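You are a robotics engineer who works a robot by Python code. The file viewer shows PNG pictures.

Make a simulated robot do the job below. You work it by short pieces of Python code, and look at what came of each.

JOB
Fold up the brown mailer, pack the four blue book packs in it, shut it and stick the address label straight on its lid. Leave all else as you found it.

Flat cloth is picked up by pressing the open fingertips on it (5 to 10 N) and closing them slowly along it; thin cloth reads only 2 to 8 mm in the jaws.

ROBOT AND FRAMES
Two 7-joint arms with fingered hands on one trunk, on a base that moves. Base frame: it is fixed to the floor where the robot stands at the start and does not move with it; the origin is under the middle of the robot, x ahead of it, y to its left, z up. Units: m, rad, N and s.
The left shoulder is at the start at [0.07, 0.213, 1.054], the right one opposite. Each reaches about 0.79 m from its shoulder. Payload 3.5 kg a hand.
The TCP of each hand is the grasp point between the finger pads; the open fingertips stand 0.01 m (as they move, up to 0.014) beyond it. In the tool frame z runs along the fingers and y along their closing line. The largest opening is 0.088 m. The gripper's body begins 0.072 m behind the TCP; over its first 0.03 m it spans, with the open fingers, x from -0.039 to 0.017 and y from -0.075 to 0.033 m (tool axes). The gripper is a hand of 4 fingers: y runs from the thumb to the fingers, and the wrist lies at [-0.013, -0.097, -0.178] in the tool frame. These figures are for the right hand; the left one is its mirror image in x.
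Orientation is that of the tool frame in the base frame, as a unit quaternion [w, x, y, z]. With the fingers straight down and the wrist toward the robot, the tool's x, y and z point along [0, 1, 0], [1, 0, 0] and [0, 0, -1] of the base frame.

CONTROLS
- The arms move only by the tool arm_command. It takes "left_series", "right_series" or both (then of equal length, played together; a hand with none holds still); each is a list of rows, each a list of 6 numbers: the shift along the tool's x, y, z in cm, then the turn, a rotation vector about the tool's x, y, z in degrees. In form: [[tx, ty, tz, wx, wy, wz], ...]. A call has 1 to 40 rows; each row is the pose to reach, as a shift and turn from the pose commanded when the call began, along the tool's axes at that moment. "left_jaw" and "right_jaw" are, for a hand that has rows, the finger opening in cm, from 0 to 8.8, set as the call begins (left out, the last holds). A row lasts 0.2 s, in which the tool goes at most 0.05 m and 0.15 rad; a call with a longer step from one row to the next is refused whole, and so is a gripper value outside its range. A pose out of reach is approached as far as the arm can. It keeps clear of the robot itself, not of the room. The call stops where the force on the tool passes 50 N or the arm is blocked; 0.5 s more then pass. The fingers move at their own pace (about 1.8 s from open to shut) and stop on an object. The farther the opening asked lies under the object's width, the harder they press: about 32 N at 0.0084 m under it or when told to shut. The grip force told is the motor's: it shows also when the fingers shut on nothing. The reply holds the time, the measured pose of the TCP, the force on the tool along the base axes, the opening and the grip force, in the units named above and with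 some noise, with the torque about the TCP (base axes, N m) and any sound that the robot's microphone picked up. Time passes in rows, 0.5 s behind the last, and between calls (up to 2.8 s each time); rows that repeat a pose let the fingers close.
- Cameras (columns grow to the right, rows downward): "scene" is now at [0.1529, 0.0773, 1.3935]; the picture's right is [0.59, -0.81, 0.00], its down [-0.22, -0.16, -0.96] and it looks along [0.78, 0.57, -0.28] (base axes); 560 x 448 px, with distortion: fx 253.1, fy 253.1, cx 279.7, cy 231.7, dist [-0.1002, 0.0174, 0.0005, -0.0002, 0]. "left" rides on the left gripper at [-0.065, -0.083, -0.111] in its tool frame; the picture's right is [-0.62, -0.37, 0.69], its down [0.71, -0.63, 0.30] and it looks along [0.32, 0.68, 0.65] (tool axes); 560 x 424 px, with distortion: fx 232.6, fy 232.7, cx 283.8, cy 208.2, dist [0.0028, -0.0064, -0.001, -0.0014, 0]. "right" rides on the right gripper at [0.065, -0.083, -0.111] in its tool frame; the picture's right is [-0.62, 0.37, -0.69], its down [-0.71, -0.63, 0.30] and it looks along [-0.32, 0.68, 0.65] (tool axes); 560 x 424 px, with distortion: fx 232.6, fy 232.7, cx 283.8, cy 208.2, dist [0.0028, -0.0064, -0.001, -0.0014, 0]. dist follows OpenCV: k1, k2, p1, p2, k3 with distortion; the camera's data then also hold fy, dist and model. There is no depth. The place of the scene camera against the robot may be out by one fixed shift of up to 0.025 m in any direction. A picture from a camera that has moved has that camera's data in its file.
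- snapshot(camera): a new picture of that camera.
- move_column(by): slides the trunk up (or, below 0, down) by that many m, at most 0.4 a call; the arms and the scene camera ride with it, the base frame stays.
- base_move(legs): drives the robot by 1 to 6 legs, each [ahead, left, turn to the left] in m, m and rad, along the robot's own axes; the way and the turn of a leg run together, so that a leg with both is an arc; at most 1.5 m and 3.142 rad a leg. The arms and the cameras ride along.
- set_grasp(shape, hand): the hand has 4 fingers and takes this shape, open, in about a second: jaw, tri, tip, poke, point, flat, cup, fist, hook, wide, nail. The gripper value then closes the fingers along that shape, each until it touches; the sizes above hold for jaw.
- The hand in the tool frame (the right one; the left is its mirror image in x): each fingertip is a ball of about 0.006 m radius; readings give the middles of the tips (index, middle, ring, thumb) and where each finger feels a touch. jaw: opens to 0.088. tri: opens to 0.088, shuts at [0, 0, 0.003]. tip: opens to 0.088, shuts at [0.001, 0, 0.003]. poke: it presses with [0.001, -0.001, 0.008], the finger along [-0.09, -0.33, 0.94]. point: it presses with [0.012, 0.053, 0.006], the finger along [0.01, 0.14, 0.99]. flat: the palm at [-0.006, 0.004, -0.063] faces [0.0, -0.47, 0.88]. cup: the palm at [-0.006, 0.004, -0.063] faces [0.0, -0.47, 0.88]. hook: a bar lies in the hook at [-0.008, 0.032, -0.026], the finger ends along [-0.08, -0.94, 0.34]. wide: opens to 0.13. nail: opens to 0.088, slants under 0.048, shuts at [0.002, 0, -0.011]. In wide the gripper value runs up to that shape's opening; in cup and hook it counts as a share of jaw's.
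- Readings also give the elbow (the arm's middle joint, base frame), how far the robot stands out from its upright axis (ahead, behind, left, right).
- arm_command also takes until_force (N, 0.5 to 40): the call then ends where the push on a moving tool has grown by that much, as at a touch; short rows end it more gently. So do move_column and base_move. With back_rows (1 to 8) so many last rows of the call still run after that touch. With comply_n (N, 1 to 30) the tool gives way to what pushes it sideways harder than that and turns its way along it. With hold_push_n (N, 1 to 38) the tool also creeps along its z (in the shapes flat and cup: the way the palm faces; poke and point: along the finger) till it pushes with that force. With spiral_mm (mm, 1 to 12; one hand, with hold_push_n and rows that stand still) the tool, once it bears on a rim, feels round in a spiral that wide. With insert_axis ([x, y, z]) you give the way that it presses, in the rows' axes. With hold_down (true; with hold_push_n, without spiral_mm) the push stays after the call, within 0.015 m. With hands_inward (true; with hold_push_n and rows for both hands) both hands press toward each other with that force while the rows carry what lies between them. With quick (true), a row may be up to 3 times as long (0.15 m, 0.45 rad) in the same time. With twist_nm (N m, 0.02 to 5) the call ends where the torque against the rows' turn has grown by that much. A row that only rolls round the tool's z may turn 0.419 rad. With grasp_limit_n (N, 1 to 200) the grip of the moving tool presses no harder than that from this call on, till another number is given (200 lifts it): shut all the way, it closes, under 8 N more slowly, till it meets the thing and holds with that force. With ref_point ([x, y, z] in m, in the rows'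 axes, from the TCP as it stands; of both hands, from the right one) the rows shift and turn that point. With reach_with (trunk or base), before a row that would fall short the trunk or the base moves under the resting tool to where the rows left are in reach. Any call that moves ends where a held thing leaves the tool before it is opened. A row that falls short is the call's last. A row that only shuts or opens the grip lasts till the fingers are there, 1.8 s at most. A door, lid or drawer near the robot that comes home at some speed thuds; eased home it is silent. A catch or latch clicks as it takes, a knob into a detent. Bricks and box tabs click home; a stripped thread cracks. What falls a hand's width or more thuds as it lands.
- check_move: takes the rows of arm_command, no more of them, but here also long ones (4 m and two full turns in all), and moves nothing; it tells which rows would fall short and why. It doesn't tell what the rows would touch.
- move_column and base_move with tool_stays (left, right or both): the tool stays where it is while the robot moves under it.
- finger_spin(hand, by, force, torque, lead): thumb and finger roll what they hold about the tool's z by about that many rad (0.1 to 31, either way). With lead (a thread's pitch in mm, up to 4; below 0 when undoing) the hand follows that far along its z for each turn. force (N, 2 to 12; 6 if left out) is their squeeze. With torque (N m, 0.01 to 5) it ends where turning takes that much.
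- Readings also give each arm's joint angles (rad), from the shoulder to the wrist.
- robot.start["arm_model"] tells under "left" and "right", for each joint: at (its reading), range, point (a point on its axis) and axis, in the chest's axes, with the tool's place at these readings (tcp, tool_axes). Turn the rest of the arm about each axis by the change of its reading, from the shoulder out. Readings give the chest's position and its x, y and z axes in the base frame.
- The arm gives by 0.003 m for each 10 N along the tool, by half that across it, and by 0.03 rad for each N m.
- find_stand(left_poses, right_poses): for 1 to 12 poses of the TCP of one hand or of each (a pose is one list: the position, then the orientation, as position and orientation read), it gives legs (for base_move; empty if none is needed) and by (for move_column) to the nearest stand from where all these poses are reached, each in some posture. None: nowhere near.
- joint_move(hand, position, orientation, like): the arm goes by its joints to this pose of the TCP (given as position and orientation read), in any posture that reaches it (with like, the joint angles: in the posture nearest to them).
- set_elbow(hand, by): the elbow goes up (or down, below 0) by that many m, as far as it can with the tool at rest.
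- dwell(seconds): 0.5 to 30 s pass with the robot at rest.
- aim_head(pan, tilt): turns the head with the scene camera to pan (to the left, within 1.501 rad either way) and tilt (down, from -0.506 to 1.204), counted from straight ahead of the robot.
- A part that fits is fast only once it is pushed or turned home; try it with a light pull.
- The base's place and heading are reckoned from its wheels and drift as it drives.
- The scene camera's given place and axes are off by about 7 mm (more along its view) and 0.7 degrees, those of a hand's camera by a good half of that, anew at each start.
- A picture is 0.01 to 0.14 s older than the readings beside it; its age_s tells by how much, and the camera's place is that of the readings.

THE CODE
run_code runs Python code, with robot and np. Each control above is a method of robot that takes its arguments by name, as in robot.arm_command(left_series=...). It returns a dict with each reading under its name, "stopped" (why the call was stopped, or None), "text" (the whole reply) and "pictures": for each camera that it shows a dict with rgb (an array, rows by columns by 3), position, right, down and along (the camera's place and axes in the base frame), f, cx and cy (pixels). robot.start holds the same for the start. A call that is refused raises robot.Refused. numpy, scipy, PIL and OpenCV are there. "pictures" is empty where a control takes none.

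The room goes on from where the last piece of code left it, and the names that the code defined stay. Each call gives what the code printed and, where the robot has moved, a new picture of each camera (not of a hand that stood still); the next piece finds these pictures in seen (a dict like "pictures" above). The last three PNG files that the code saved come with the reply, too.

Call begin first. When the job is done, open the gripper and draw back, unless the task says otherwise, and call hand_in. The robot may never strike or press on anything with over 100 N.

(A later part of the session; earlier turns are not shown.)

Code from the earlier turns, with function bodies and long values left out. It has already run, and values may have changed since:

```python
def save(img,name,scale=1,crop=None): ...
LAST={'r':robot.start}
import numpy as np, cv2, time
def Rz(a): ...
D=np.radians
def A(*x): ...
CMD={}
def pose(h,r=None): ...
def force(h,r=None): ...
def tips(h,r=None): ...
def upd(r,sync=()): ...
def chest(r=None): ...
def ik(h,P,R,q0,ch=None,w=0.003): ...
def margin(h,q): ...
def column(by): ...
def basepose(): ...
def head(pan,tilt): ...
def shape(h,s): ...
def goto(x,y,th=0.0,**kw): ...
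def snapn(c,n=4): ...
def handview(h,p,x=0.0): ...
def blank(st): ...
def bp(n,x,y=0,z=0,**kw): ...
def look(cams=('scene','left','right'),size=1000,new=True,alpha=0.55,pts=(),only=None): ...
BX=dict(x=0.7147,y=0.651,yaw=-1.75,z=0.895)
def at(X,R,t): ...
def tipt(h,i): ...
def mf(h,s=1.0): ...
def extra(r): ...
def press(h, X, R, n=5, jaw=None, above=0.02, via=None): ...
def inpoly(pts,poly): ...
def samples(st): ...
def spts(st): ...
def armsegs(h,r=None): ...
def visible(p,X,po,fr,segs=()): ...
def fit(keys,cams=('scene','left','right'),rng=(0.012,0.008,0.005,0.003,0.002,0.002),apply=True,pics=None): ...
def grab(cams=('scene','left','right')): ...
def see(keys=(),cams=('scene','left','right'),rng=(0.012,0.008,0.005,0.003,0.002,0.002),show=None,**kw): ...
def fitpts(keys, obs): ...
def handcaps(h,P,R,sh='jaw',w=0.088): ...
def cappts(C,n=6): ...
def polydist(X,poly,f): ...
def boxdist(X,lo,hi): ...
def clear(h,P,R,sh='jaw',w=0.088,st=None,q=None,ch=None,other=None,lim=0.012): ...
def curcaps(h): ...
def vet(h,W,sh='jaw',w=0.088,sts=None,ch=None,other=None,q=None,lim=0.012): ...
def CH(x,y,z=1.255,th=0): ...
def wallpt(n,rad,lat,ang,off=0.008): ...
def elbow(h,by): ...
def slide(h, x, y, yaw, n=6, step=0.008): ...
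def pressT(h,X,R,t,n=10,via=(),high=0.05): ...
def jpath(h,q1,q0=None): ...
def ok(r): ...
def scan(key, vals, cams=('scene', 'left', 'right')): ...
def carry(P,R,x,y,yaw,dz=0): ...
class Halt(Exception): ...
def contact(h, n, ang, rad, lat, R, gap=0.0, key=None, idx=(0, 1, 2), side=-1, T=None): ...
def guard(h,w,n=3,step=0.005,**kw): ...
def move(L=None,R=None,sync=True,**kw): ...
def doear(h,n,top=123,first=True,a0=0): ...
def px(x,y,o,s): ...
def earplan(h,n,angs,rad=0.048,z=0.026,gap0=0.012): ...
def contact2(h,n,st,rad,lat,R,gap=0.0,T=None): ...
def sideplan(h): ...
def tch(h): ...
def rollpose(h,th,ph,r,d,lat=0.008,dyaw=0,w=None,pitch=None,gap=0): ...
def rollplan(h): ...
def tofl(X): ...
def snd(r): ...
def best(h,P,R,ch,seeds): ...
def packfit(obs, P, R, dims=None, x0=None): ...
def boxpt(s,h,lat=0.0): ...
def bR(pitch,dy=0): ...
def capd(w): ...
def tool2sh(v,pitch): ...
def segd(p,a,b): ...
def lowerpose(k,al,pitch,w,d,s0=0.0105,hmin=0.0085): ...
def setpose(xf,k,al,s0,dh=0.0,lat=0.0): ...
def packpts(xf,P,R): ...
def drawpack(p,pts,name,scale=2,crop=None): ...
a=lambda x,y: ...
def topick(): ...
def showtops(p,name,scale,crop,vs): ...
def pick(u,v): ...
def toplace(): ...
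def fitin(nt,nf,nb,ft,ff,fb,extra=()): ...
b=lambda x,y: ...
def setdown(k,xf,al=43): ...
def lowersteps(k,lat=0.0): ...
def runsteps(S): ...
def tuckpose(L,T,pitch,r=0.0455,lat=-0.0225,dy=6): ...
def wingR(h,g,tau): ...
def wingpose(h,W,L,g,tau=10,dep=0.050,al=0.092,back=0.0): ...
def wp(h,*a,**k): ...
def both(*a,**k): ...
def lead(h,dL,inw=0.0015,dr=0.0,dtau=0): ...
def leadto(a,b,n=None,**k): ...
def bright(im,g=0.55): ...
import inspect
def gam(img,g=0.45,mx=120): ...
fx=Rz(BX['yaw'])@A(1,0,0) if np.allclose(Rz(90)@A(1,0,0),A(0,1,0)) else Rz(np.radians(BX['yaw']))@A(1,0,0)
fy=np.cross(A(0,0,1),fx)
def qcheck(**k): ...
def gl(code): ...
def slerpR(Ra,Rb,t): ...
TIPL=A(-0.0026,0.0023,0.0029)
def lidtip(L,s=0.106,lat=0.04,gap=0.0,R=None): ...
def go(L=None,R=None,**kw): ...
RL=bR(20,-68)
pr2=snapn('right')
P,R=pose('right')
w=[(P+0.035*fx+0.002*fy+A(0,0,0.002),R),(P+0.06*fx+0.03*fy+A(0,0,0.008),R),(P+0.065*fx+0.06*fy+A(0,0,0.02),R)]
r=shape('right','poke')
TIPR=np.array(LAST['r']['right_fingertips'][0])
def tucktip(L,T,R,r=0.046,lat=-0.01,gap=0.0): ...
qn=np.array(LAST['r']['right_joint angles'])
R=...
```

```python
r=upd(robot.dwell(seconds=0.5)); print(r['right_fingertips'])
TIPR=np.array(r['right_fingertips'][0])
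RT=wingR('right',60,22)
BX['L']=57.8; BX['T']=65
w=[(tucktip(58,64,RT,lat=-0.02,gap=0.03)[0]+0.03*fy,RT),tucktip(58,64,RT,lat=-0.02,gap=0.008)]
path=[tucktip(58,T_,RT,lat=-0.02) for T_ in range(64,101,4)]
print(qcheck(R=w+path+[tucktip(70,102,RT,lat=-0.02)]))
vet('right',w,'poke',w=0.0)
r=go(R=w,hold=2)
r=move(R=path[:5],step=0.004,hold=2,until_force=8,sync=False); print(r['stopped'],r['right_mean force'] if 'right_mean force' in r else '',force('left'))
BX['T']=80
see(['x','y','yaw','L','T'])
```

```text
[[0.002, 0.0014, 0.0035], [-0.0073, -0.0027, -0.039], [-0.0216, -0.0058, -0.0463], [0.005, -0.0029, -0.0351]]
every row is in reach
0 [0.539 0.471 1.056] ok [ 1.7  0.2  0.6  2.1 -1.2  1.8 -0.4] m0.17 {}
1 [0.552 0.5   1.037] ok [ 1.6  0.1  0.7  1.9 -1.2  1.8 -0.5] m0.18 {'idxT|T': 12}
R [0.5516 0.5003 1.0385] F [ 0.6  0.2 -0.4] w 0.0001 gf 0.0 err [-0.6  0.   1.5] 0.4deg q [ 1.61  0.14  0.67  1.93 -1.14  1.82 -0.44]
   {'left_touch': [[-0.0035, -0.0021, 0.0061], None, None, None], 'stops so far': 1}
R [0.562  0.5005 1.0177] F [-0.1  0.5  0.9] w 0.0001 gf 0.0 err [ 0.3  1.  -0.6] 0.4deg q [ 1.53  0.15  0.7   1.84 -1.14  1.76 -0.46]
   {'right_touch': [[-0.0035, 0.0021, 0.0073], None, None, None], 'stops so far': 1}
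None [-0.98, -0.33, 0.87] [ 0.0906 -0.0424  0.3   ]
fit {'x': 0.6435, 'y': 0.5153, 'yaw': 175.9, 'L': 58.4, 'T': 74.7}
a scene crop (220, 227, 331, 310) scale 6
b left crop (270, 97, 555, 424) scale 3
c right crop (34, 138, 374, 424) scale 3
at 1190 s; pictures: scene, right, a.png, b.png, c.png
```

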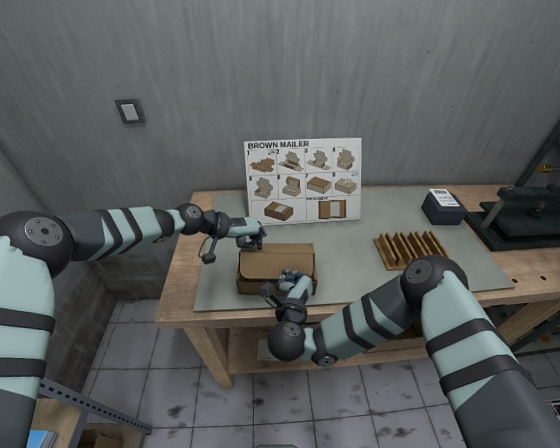

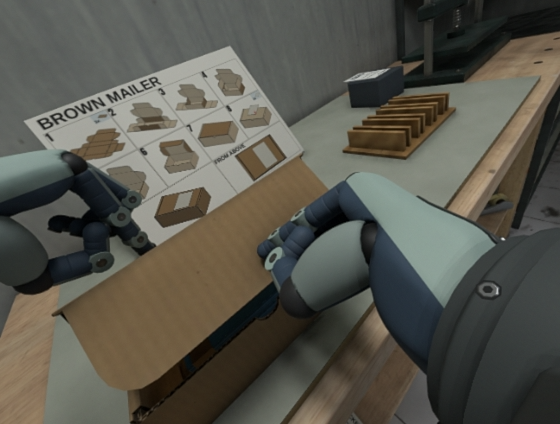

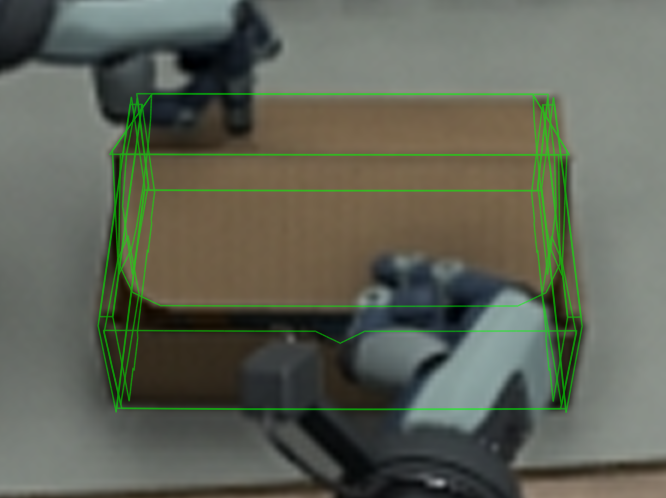

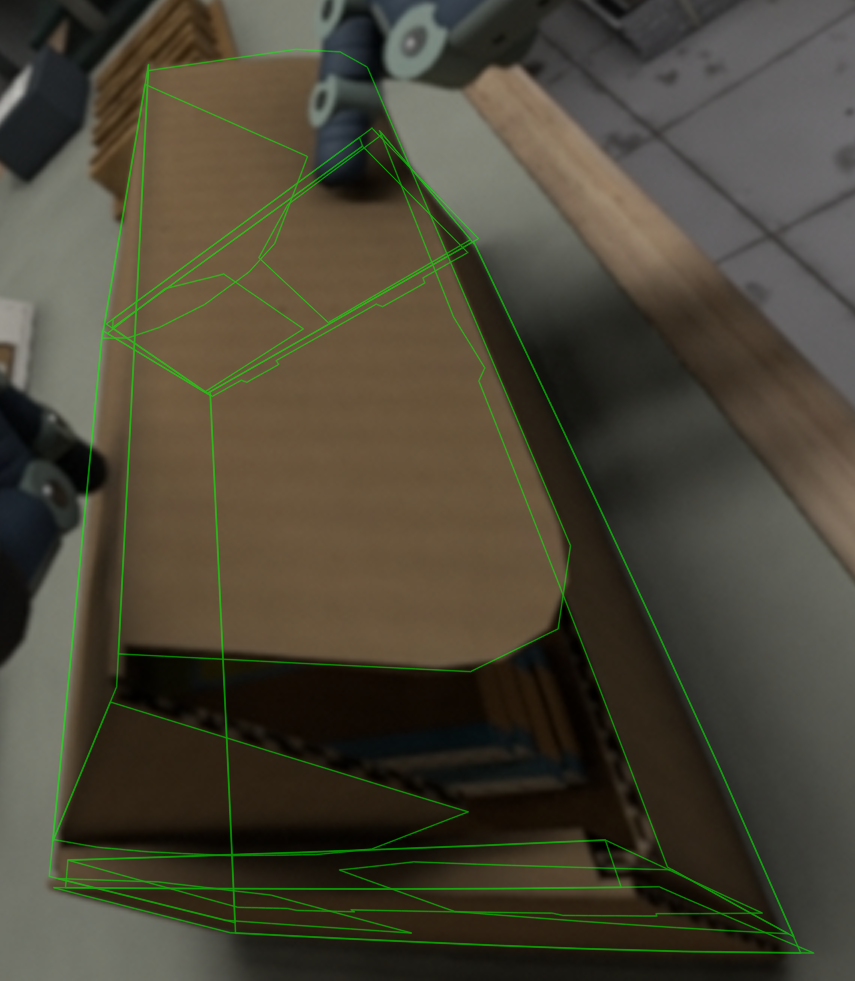

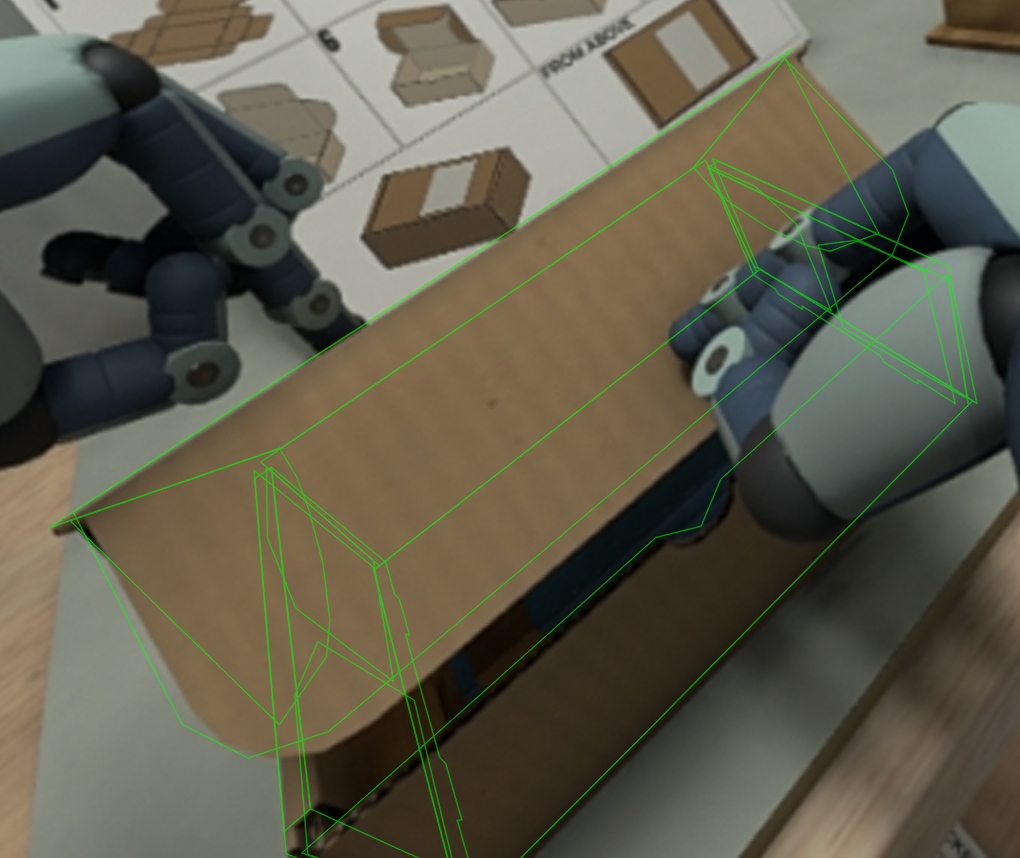

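```python
path=[tucktip(58,T_,RT,lat=-0.02) for T_ in range(84,101,4)]
r=move(R=path,step=0.004,hold=2,until_force=8,sync=False); print(r['stopped'],r['right_mean force'] if 'right_mean force' in r else '',force('left'),r['right_fingertips'][0])
BX['T']=94
see(['x','y','yaw','L','T'])
print('tip',tofl(bp('T',0.0635,0,-0.002)))
```

```text
R [0.5737 0.4992 1.005 ] F [-0.7  0.4  0.9] w 0.0001 gf 0.0 err [ 0.2 -0.3 -1.7] 0.4deg q [ 1.45  0.18  0.76  1.77 -1.14  1.69 -0.53]
   {'left_touch': [[-0.0057, -0.005, 0.005], None, None, None], 'right_touch': [[-0.0008, 0.0019, 0.0086], None, None, None], 'stops so far': 1}
None [-1.7, -0.8, 2.06] [ 0.2717 -0.1273  0.3   ] [0.002, -0.001, 0.0021]
fit {'x': 0.6478, 'y': 0.5147, 'yaw': 176.8, 'L': 59.0, 'T': 89.5}
a scene crop (221, 225, 331, 309) scale 6
b left crop (268, 107, 549, 424) scale 3
c right crop (15, 128, 379, 424) scale 3
tip [ 0.0769 -0.      0.0976]
at 1191 s; pictures: scene, right, a.png, b.png, c.png
```

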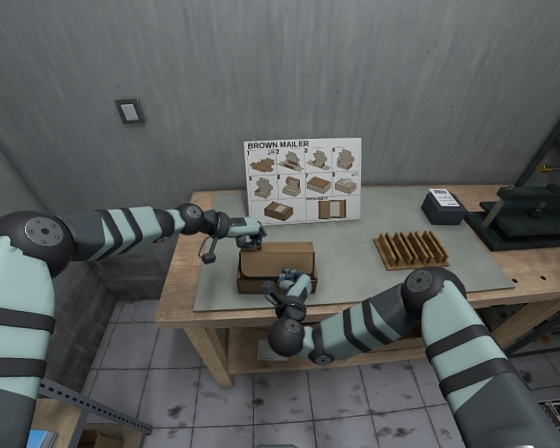

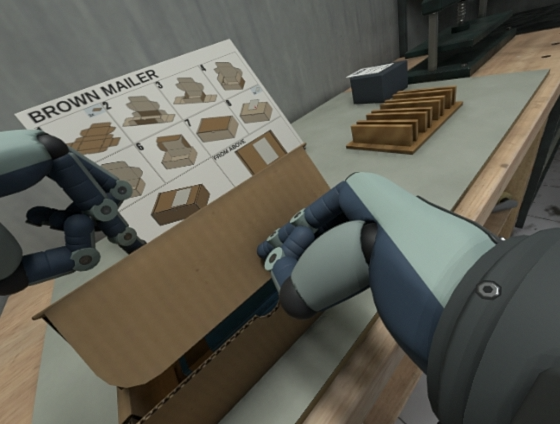

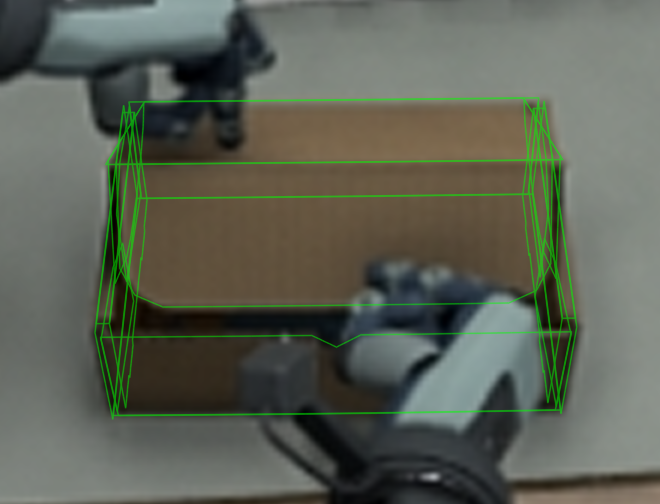

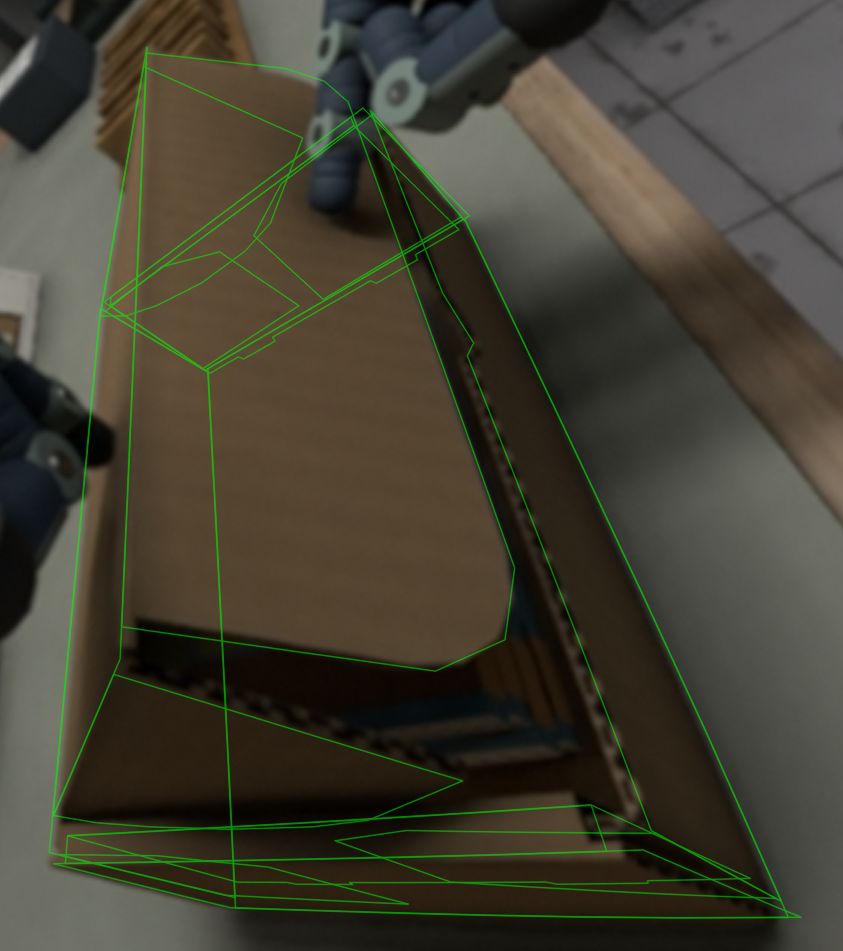

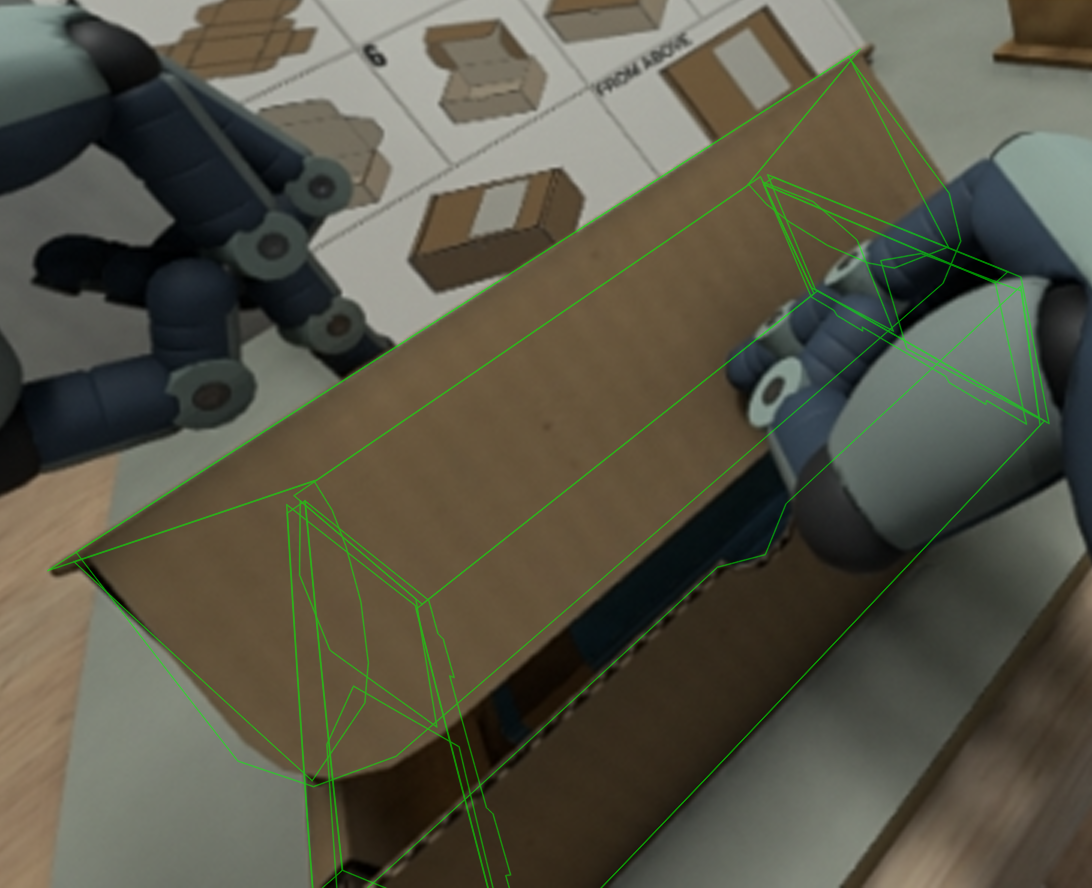

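```python
def loc(x,y,z): return A(BX['x'],BX['y'],BX['z'])+Rz(D(BX['yaw']))@A(x,y,z)
print(tofl(loc(0.01,0.02,0.03)))
ql=np.array(LAST['r']['left_joint angles'])
for dy,pt in ((-68,20),(-55,20),(-55,10),(-45,20),(-68,10)):
    Rb_=bR(pt,dy)
    w=[at(loc(-0.03,-0.035,0.16),RL,TIPL),at(loc(-0.092,-0.01,0.13),Rb_,TIPL),at(loc(-0.092,-0.01,0.06),Rb_,TIPL),at(loc(-0.081,-0.01,0.06),Rb_,TIPL)]
    print(dy,pt,qcheck(L=w)); vet('left',w[1:],'poke',w=0.0,lim=0.01)
print(np.array(LAST['r']['left_fingertips']))
```

```text
[0.01 0.02 0.03]
-68 20 left hand would fall short: row 2, 3, 4 (row 2: the arm is stretched; short by 0.028 m and 0.017 rad; no clear posture reaches the last pose from here; it does with the base 0.1 m ahead and 0.0 to the
0 [0.742 0.523 1.027] MISS 0.018 [ 1.5 -0.   1.   0.2 -0.  -0.9 -1.4] m0.17 {}
1 [0.742 0.523 0.957] MISS 0.030 [ 1.3 -0.   1.   0.2 -0.  -0.8 -1.6] m0.16 {'cam|L': -15, 'cam|Wb': -15, 'th1|B': 0, 'th1|L': 0, 'th0|L': 1, 'cam|T': 1}
2 [0.731 0.524 0.957] MISS 0.022 [ 1.3 -0.   1.   0.2 -0.  -0.8 -1.6] m0.16 {'cam|L': -19, 'cam|Wb': -19, 'cam|T': -7, 'th1|L': -6, 'th0|L': -5, 'thT|L': -5}
-55 20 left hand would fall short: row 3 (row 3: the arm is stretched; short by 0.037 m and 0.0 rad; another posture of the arm reaches the last pose; with reach_with the robot looks for a place from which t
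0 [0.741 0.524 1.027] ok [ 1.5  0.   0.7  0.4 -0.2 -0.6 -1.1] m0.41 {}
1 [0.741 0.524 0.957] MISS 0.008 [ 1.3 -0.   1.   0.2 -0.  -0.7 -1.4] m0.16 {'cam|T': -21, 'cam|L': -20, 'camarm|T': -10, 'camarm|L': -7, 'th0|L': -5, 'cam|Wb': -5}
2 [0.73  0.524 0.957] ok [ 1.3 -0.   1.   0.2 -0.  -0.7 -1.4] m0.17 {'cam|T': -22, 'cam|L': -13, 'th0|L': -11, 'camarm|L': -10, 'th1|L': -8, 'thT|L': -6}
-55 10 left hand would fall short: row 2, 3, 4 (row 2: the arm is stretched; short by 0.012 m and 0.052 rad; the last pose is in reach with the trunk moved by -0.05 m; with reach_with the robot looks for a p
0 [0.741 0.523 1.027] MISS 0.007 [ 1.5 -0.1  0.7  0.2 -0.  -0.8 -1.1] m0.18 {}
1 [0.741 0.523 0.957] MISS 0.017 [ 1.4 -0.1  0.7  0.2 -0.  -0.7 -1.2] m0.16 {'cam|L': -4, 'cam|T': -4, 'th1|L': 2, 'th1|B': 3, 'thT|L': 3, 'thT|B': 4}
2 [0.73  0.524 0.957] MISS 0.008 [ 1.4 -0.1  0.7  0.2 -0.  -0.7 -1.2] m0.16 {'cam|L': -10, 'cam|T': -10, 'th1|L': -4, 'thT|L': -3, 'th0|L': -2, 'idxT|B': 0}
-45 20 every row is in reach
0 [0.74  0.524 1.027] ok [ 1.7  0.1  0.6  0.8 -0.2 -0.3 -0.9] m0.49 {}
1 [0.74  0.524 0.957] ok [ 1.5  0.   0.7  0.5 -0.2 -0.3 -1. ] m0.43 {'cam|T': -22, 'cam|L': -14, 'camarm|L': -10, 'th0|L': -9, 'camarm|T': -7, 'th1|L': -5}
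2 [0.729 0.524 0.957] ok [ 1.5  0.1  0.6  0.7 -0.2 -0.2 -1. ] m0.47 {'cam|T': -15, 'th0|L': -13, 'th1|L': -7, 'thT|L': -7, 'cam|L': -6, 'camarm|T': -6}
-68 10 left hand would fall short: row 2, 3, 4 (row 2: the arm is stretched; short by 0.034 m and 0.087 rad; no clear posture reaches the last pose from here; it does with the base 0.1 m ahead and 0.0 to the
0 [0.742 0.523 1.027] MISS 0.025 [ 1.5 -0.1  0.8  0.2 -0.  -0.9 -1.3] m0.17 {}
1 [0.742 0.523 0.957] MISS 0.034 [ 1.4 -0.1  0.8  0.2 -0.  -0.8 -1.4] m0.16 {'cam|L': 4, 'th1|B': 5, 'th1|L': 5, 'thT|B': 6, 'thT|L': 6, 'cam|Wb': 6}
2 [0.731 0.524 0.957] MISS 0.026 [ 1.4 -0.1  0.8  0.2 -0.  -0.8 -1.4] m0.16 {'cam|L': -2, 'th1|L': -2, 'cam|T': -1, 'thT|L': 0, 'cam|Wb': 0, 'idxT|B': 1}
[[-0.0033 -0.0021  0.002 ]
 [ 0.0067 -0.0024 -0.0392]
 [ 0.021  -0.0061 -0.0474]
 [-0.0048 -0.0032 -0.0342]]
at 1191 s; pictures: scene
```

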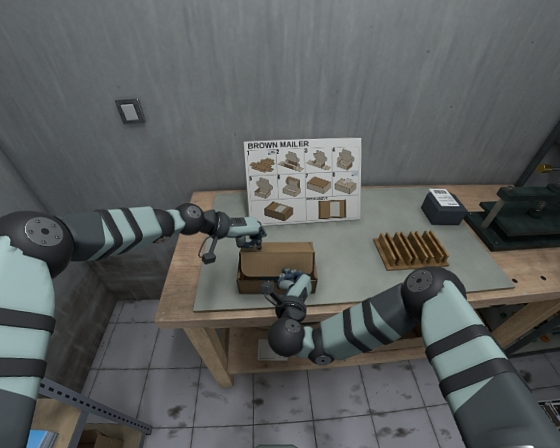

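```python
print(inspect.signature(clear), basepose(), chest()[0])
qr=np.array(LAST['r']['right_joint angles'])
bx,by,bth=basepose()
Pr,Rr=pose('right')
for (dx,dy_,th,z) in ((0,0,-3.9,1.2),(0.03,0,-13,1.22),(0.045,0,-15,1.22),(0.05,0.0,-18,1.2)):
    ch=CH(bx+dx,by+dy_,z,D(th))
    q,e=ik('right',Pr,Rr,qr,ch=ch); q2,e2=ik('right',*tucktip(58,64,RT,lat=-0.02,gap=0.02),q,ch=ch)
    print('stand',dx,dy_,th,z,'right',np.round(q,2),round(e,4),round(margin('right',q),2),round(margin('right',q2),2))
    for lat,dy,pt in ((-0.04,-85,20),(-0.04,-75,20),(-0.06,-75,20),(-0.02,-85,15)):
        print('  ',lat,dy,pt,end=' ')
        vet('left',[at(loc(-0.082,lat,0.061),bR(pt,dy),TIPL)],'poke',w=0.0,lim=0.008,ch=ch)
```

```text
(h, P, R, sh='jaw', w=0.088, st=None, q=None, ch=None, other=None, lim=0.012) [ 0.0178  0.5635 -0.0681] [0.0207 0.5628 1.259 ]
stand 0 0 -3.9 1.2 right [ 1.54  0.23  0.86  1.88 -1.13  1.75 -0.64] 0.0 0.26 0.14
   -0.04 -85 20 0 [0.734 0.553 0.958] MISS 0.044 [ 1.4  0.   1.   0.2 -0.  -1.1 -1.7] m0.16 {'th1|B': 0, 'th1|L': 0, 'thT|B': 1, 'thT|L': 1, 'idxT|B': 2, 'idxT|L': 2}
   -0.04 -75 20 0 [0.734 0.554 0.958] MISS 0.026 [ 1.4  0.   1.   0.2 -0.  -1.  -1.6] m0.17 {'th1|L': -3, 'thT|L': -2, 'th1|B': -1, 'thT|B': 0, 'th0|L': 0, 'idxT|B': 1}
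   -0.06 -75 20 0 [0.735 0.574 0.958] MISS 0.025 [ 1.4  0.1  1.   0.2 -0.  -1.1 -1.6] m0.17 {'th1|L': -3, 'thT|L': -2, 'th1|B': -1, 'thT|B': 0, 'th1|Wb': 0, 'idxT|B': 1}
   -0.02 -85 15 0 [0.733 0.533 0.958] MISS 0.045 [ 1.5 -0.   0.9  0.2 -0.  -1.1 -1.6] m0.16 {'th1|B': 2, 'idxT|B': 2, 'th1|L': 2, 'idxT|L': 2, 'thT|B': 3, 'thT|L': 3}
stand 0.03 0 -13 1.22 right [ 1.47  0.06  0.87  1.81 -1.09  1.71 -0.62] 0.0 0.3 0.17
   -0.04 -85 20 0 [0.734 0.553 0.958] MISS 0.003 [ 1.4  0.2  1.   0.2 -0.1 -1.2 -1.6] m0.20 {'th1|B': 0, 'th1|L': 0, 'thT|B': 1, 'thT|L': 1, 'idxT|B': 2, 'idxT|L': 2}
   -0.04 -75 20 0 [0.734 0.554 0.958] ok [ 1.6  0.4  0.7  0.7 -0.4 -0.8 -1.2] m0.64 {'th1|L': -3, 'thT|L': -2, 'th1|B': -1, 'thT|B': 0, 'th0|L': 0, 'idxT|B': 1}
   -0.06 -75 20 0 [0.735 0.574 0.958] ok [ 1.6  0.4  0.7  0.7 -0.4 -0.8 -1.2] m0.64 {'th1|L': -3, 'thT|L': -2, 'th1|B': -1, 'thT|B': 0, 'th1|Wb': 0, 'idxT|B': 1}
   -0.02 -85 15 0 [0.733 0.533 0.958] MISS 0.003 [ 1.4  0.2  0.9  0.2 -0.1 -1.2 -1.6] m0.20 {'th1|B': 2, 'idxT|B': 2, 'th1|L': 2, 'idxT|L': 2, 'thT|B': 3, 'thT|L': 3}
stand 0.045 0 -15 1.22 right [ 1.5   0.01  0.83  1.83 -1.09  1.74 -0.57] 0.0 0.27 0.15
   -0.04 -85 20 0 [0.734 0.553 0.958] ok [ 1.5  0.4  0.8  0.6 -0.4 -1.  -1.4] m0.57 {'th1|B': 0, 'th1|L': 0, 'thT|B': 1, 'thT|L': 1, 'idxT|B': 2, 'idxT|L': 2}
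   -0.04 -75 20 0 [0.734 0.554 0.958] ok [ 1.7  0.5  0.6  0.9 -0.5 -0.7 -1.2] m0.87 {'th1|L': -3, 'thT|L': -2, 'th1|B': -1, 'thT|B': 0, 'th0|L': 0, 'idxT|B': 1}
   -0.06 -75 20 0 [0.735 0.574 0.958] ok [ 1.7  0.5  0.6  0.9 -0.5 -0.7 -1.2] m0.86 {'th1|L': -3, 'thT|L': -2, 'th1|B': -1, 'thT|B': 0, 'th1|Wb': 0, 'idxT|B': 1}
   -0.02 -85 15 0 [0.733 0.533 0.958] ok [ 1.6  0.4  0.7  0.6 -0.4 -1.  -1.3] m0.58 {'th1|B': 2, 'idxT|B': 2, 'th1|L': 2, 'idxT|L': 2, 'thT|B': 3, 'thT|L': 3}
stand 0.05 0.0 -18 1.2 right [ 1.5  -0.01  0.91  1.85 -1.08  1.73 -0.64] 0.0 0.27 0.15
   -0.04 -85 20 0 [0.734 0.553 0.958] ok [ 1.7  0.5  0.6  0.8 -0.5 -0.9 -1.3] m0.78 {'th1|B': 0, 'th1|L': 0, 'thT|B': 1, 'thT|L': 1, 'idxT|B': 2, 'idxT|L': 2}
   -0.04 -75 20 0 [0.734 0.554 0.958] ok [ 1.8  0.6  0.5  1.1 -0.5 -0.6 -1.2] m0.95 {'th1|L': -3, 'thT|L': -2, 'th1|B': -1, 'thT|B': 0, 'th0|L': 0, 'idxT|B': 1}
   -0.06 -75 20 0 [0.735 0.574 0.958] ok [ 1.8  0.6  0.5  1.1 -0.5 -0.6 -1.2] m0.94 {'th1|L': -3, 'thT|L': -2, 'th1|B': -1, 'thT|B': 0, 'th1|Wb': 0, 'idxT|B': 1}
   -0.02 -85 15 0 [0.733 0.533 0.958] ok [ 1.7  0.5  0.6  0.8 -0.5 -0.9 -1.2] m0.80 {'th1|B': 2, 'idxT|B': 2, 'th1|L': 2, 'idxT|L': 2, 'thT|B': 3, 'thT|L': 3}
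at 1191 s; pictures: none, as the robot has not moved
```

```python
r=move(R=[tucktip(59,T_,RT,lat=-0.02) for T_ in (90,80,70)]+[tucktip(58,64,RT,lat=-0.02,gap=0.015)],step=0.008,hold=2,sync=False)
print(force('left'),r.get('left_touch'))
r=move(L=[lidtip(56),lidtip(53),lidtip(50)],step=0.003,hold=4,sync=False); print(r['left_mean force'],r.get('left_touch'))
BX['T']=66; BX['L']=56
see(['x','y','yaw','L','T'])
```

```text
R [0.5521 0.4982 1.041 ] F [ 0.  -0.1  0.5] w 0.0001 gf 0.1 err [-1.8 -1.  -2.2] 0.5deg q [ 1.62  0.14  0.66  1.94 -1.18  1.83 -0.46]
   {'left_touch': [[-0.0039, -0.003, 0.0049], None, None, None], 'stops so far': 1}
[-0.2431 -0.9904  0.8   ] [[-0.0039, -0.003, 0.0049], None, None, None]
L [0.6516 0.5572 1.0474] F [-0.5  0.3 -0.2] w 0.0002 gf 0.0 err [-2.  -1.1  0.6] 0.2deg q [ 1.87  0.3   0.54  1.13 -0.42 -0.51 -1.13]
   {'stops so far': 1}
[-0.01, 0.27, -0.14] None
fit {'x': 0.6459, 'y': 0.5148, 'yaw': 177.0, 'L': 52.6, 'T': 63.5}
a scene crop (221, 225, 331, 309) scale 6
b left crop (292, 80, 560, 424) scale 3
c right crop (55, 149, 368, 424) scale 3
at 1196 s; pictures: scene, right, left, a.png, b.png, c.png
```

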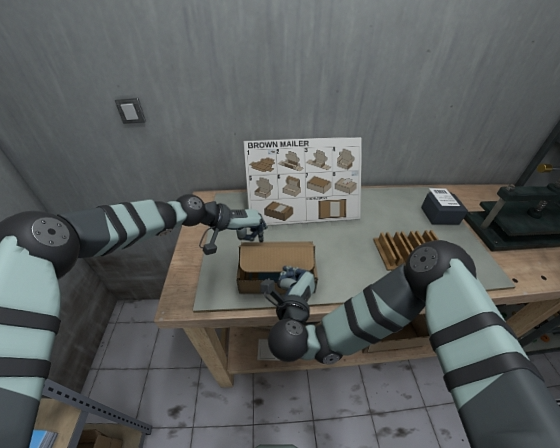

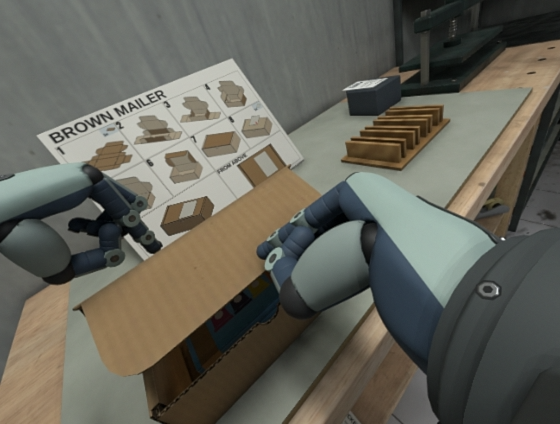

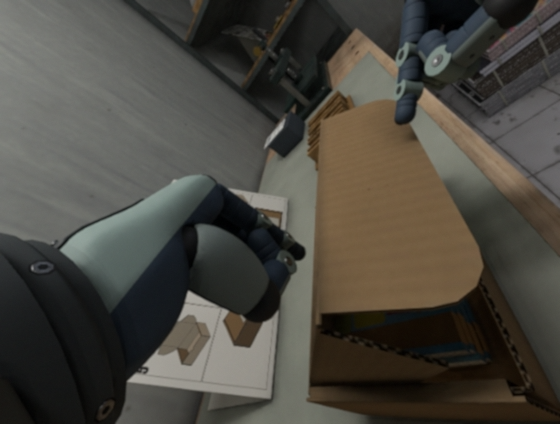

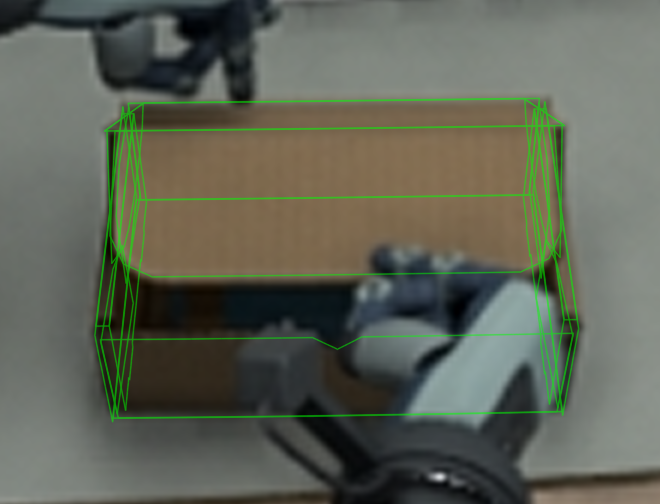

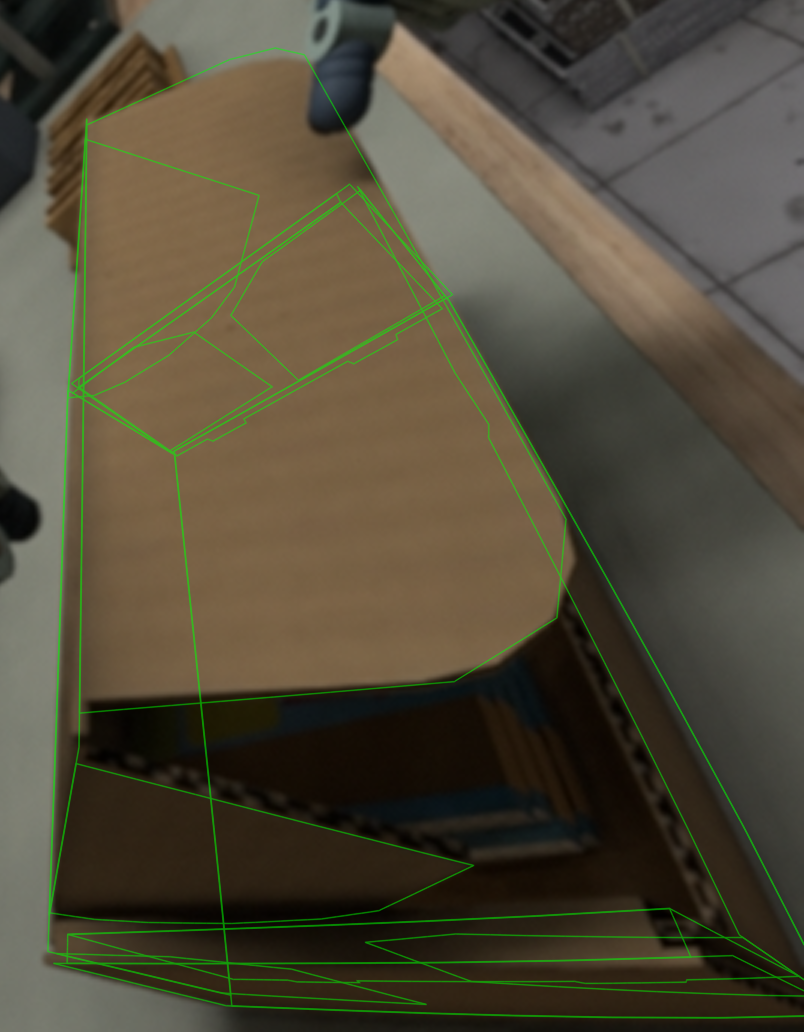

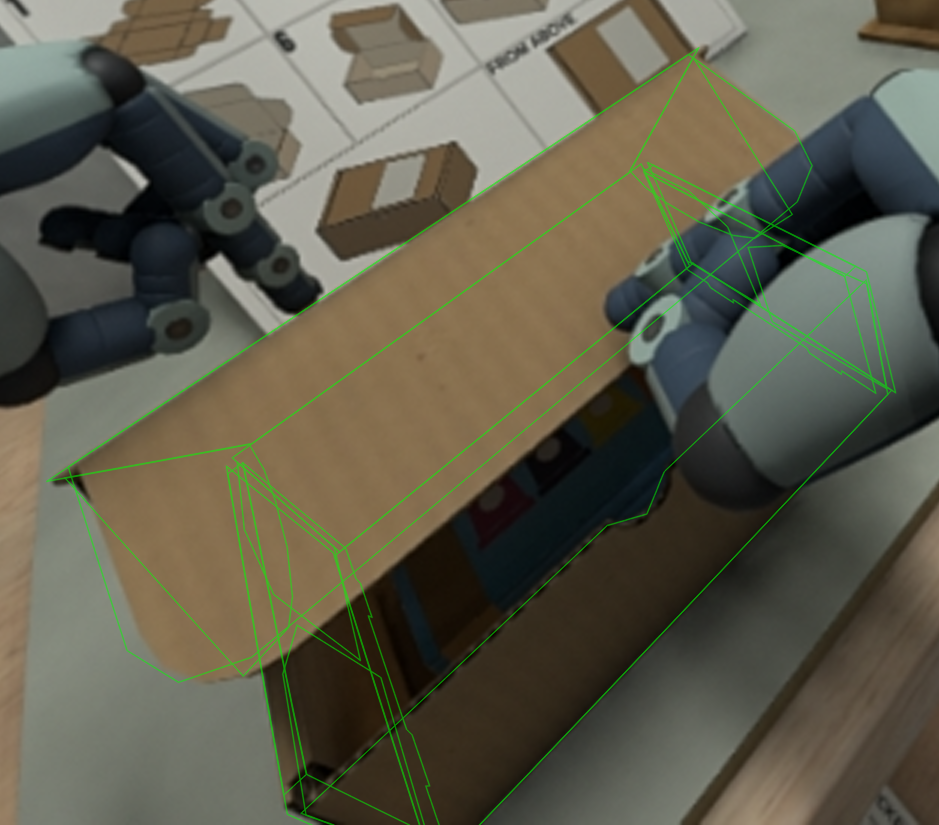

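```python
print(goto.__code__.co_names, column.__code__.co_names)
Pl,Rl=pose('left'); Pr,Rr=pose('right')
go(L=[(Pl+A(0.015,0,0.03),Rl)],R=[(Pr+A(0,-0.02,0.025),Rr)],hold=1)
r=upd(robot.base_move(legs=[[0.045,0.006,float(D(-11))]],tool_stays='both')); print(r['stopped'],basepose())
r=upd(robot.move_column(by=-0.035,tool_stays='both')); print(r['stopped'],chest()[0])
for h in ('left','right'):
    CMD[h]=pose(h); print(h,pose(h)[0],r[h+'_joint angles'])
head(0.15,0.8)
see(['x','y','yaw','L','T'])
```

```text
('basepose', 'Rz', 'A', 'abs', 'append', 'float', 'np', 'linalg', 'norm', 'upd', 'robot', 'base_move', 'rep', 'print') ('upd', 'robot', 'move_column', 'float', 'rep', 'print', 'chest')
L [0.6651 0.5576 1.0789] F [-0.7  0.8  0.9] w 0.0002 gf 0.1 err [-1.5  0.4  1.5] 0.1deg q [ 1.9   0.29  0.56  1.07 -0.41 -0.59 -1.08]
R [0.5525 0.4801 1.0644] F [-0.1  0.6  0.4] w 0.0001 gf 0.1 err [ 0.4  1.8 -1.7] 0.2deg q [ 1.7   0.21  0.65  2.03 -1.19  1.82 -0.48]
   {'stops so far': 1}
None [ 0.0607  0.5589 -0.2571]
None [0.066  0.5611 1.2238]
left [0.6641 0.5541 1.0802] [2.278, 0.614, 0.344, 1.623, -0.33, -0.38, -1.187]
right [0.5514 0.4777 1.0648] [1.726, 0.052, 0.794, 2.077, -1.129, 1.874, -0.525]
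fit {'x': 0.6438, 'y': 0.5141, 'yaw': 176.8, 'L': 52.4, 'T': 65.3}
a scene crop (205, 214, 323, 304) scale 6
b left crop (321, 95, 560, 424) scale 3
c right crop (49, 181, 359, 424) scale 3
at 1202 s; pictures: scene, right, left, a.png, b.png, c.png
```

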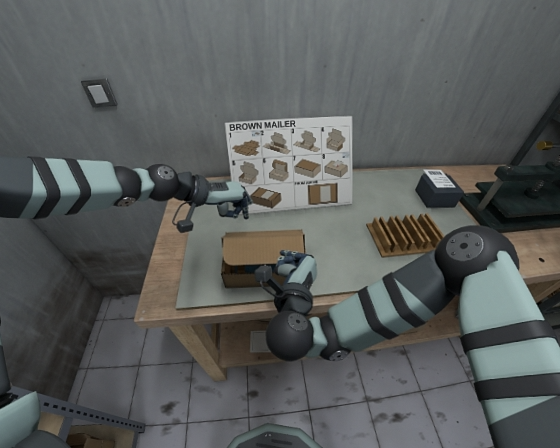

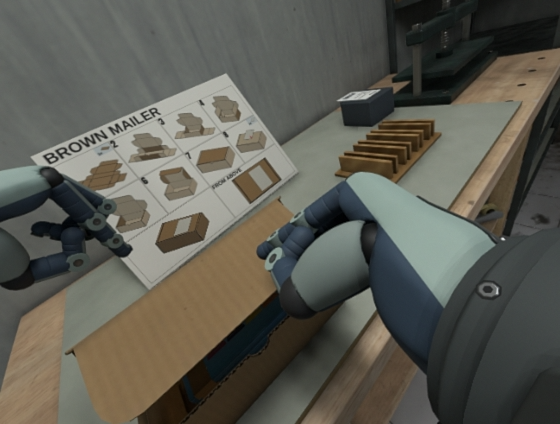

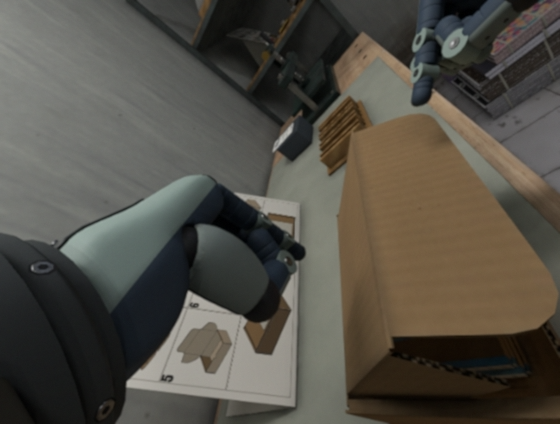

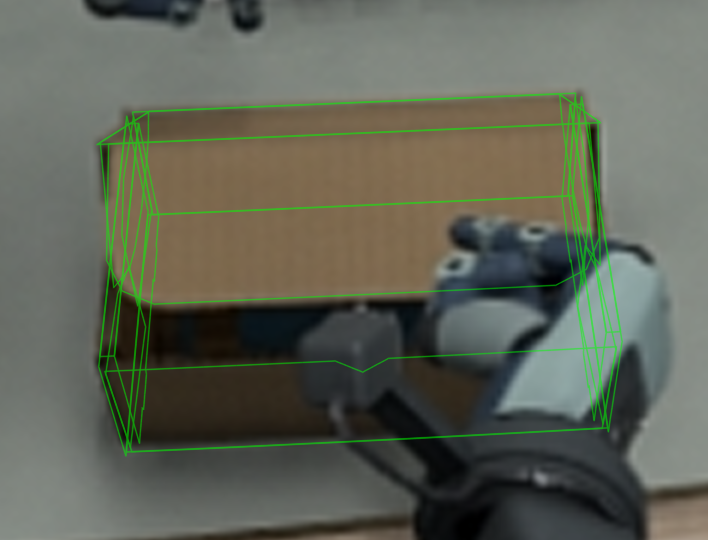

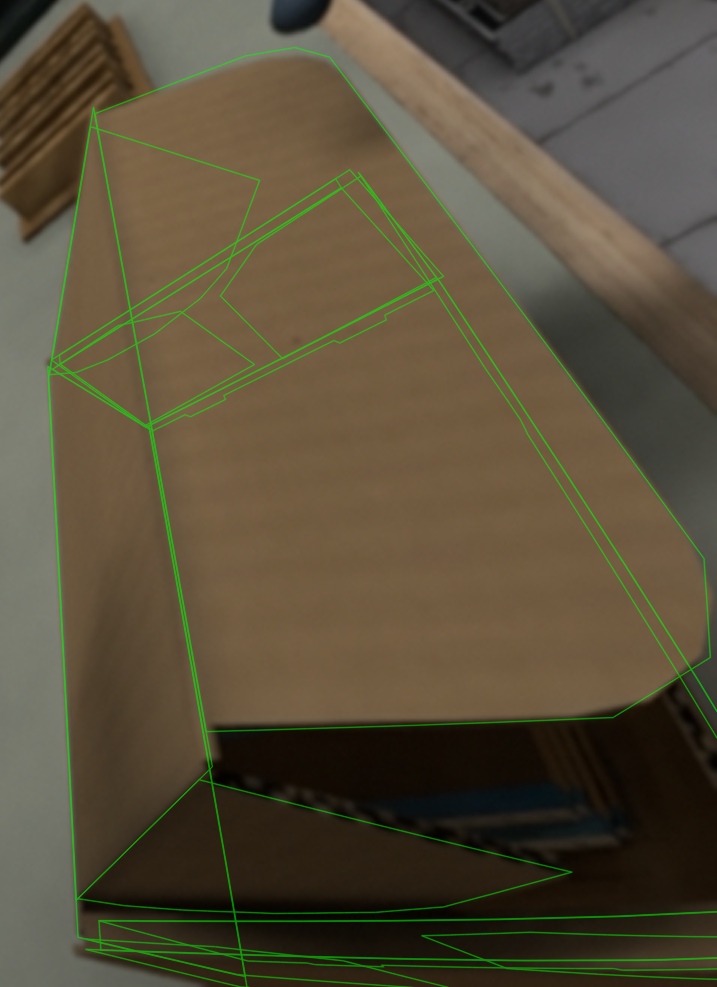

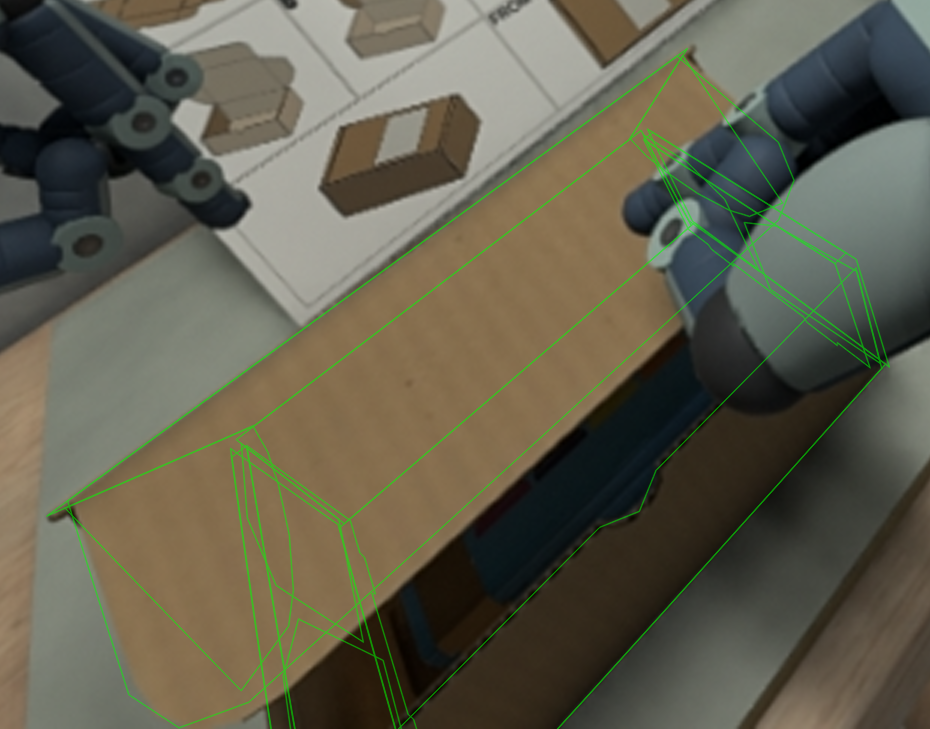

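```python
RBk=bR(18,-88)
w=[at(loc(-0.075,-0.015,0.17),RBk,TIPL),at(loc(-0.094,-0.012,0.13),RBk,TIPL),at(loc(-0.094,-0.012,0.058),RBk,TIPL)]
vet('left',w,'poke',w=0.0,lim=0.008)
r=go(L=w,hold=2)
r=move(L=[at(loc(-0.079,-0.012,0.058),RBk,TIPL)],step=0.0015,until_force=1.0,sync=False)
print(r['stopped'],r.get('left_touch'),tofl(tips('left')[0]))
```

```text
0 [0.722 0.528 1.067] ok [ 1.8  0.5  0.7  0.9 -0.4 -1.  -1.2] m0.83 {}
1 [0.741 0.524 1.027] ok [ 1.6  0.4  0.8  0.6 -0.3 -1.1 -1.3] m0.55 {}
2 [0.741 0.524 0.955] ok [ 1.4  0.3  0.9  0.3 -0.2 -1.2 -1.5] m0.30 {}
L [0.7428 0.523  0.9533] F [-0.1 -0.  -0.2] w 0.0002 gf 0.0 err [ 1.8 -0.8 -1.7] 0.2deg q [ 1.39  0.23  0.93  0.23 -0.24 -1.22 -1.48]
   {'stops so far': 1}
STOPPED: stopped in row 12 (left hand): the force on the tool changed by as much as was asked; the commanded pose now lies on the row's line, as far along as the tool got
L [0.7276 0.5258 0.9561] F [0.5 0.4 0.4] w 0.0002 gf 0.1 err [0. 0. 0.] 0.0deg q [ 1.53  0.38  0.77  0.62 -0.38 -1.01 -1.37]
   {'left_touch': [[-0.0082, 0.005, -0.0097], None, None, None], 'stops so far': 1}
stopped in row 12 (left hand): the force on the tool changed by as much as was asked; the commanded pose now lies on the row's line, as far along as the tool got [[-0.0082, 0.005, -0.0097], None, None, None] [-0.0808 -0.0153  0.0581]
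at 1207 s; pictures: scene, left
```

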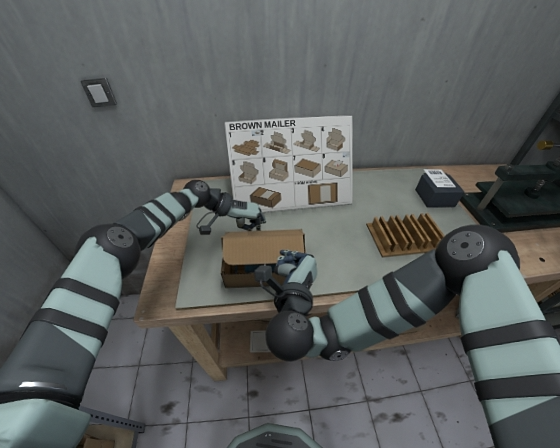

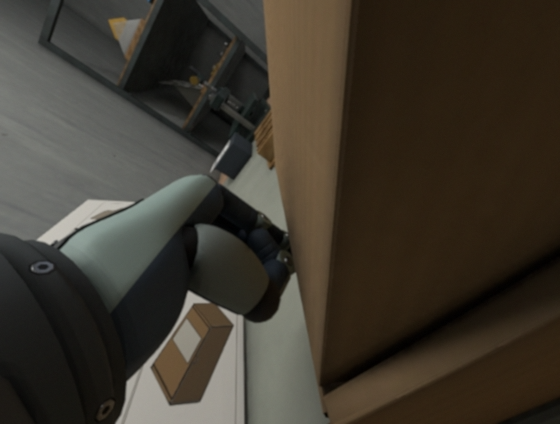

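```python
RT=wingR('right',56,22)
LT=0.0
w=[tucktip(53,65,RT,r=0.047,lat=LT,gap=0.015),tucktip(53,65,RT,r=0.047,lat=LT,gap=0.004)]
path=[tucktip(53+5*(T_-65)/40,T_,RT,r=0.047,lat=LT) for T_ in range(65,106,5)]
print(qcheck(R=w+path+[tucktip(72,106,RT,lat=LT)]))
r=go(R=w,hold=1)
r=go(R=path,step=0.004,hold=3,until_force=9,sync=False); print(r['stopped'],r['right_mean force'] if 'right_mean force' in r else '',force('left'),r['right_fingertips'][0],r['left_fingertips'][0])
BX['T']=96; BX['L']=58
see(['x','y','yaw','L','T'],cams=('scene','right'))
print('tip',tofl(bp('T',0.0635,0,-0.002)), 'finger',tofl(tips('right')[0]), 'left',tofl(tips('left')[0]))
```

```text
every row is in reach
R [0.5621 0.517  1.0464] F [-0.3 -0.4 -0.3] w 0.0001 gf 0.2 err [ 0.1 -0.6  0.8] 0.2deg q [ 1.6   0.02  0.87  1.96 -1.13  1.75 -0.66]
   {'left_touch': [[-0.0073, 0.005, -0.0101], None, None, None], 'stops so far': 1}
R [0.5775 0.5147 1.0043] F [-2.2  1.2  1.6] w 0.0001 gf 0.1 err [-0.8 -2.   0.7] 0.1deg q [ 1.46  0.03  0.86  1.83 -1.12  1.63 -0.67]
   {'left_touch': [[-0.0086, 0.0023, -0.0109], None, None, None], 'right_touch': [[0.003, 0.0029, 0.0086], None, None, None], 'stops so far': 1}
None [-1.93, -1.02, 1.53] [ 2.1734 -1.0181 -0.2   ] [0.0023, 0.0005, 0.0021] [-0.0019, -0.0012, 0.0021]
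fit {'x': 0.6449, 'y': 0.5136, 'yaw': 176.3, 'L': 56.2, 'T': 93.7}
a scene crop (205, 213, 323, 303) scale 6
b right crop (46, 111, 399, 424) scale 3
tip [ 0.0717 -0.      0.102 ] finger [0.0648 0.002  0.1106] left [-0.0808 -0.0178  0.0582]
at 1213 s; pictures: scene, right, a.png, b.png
```

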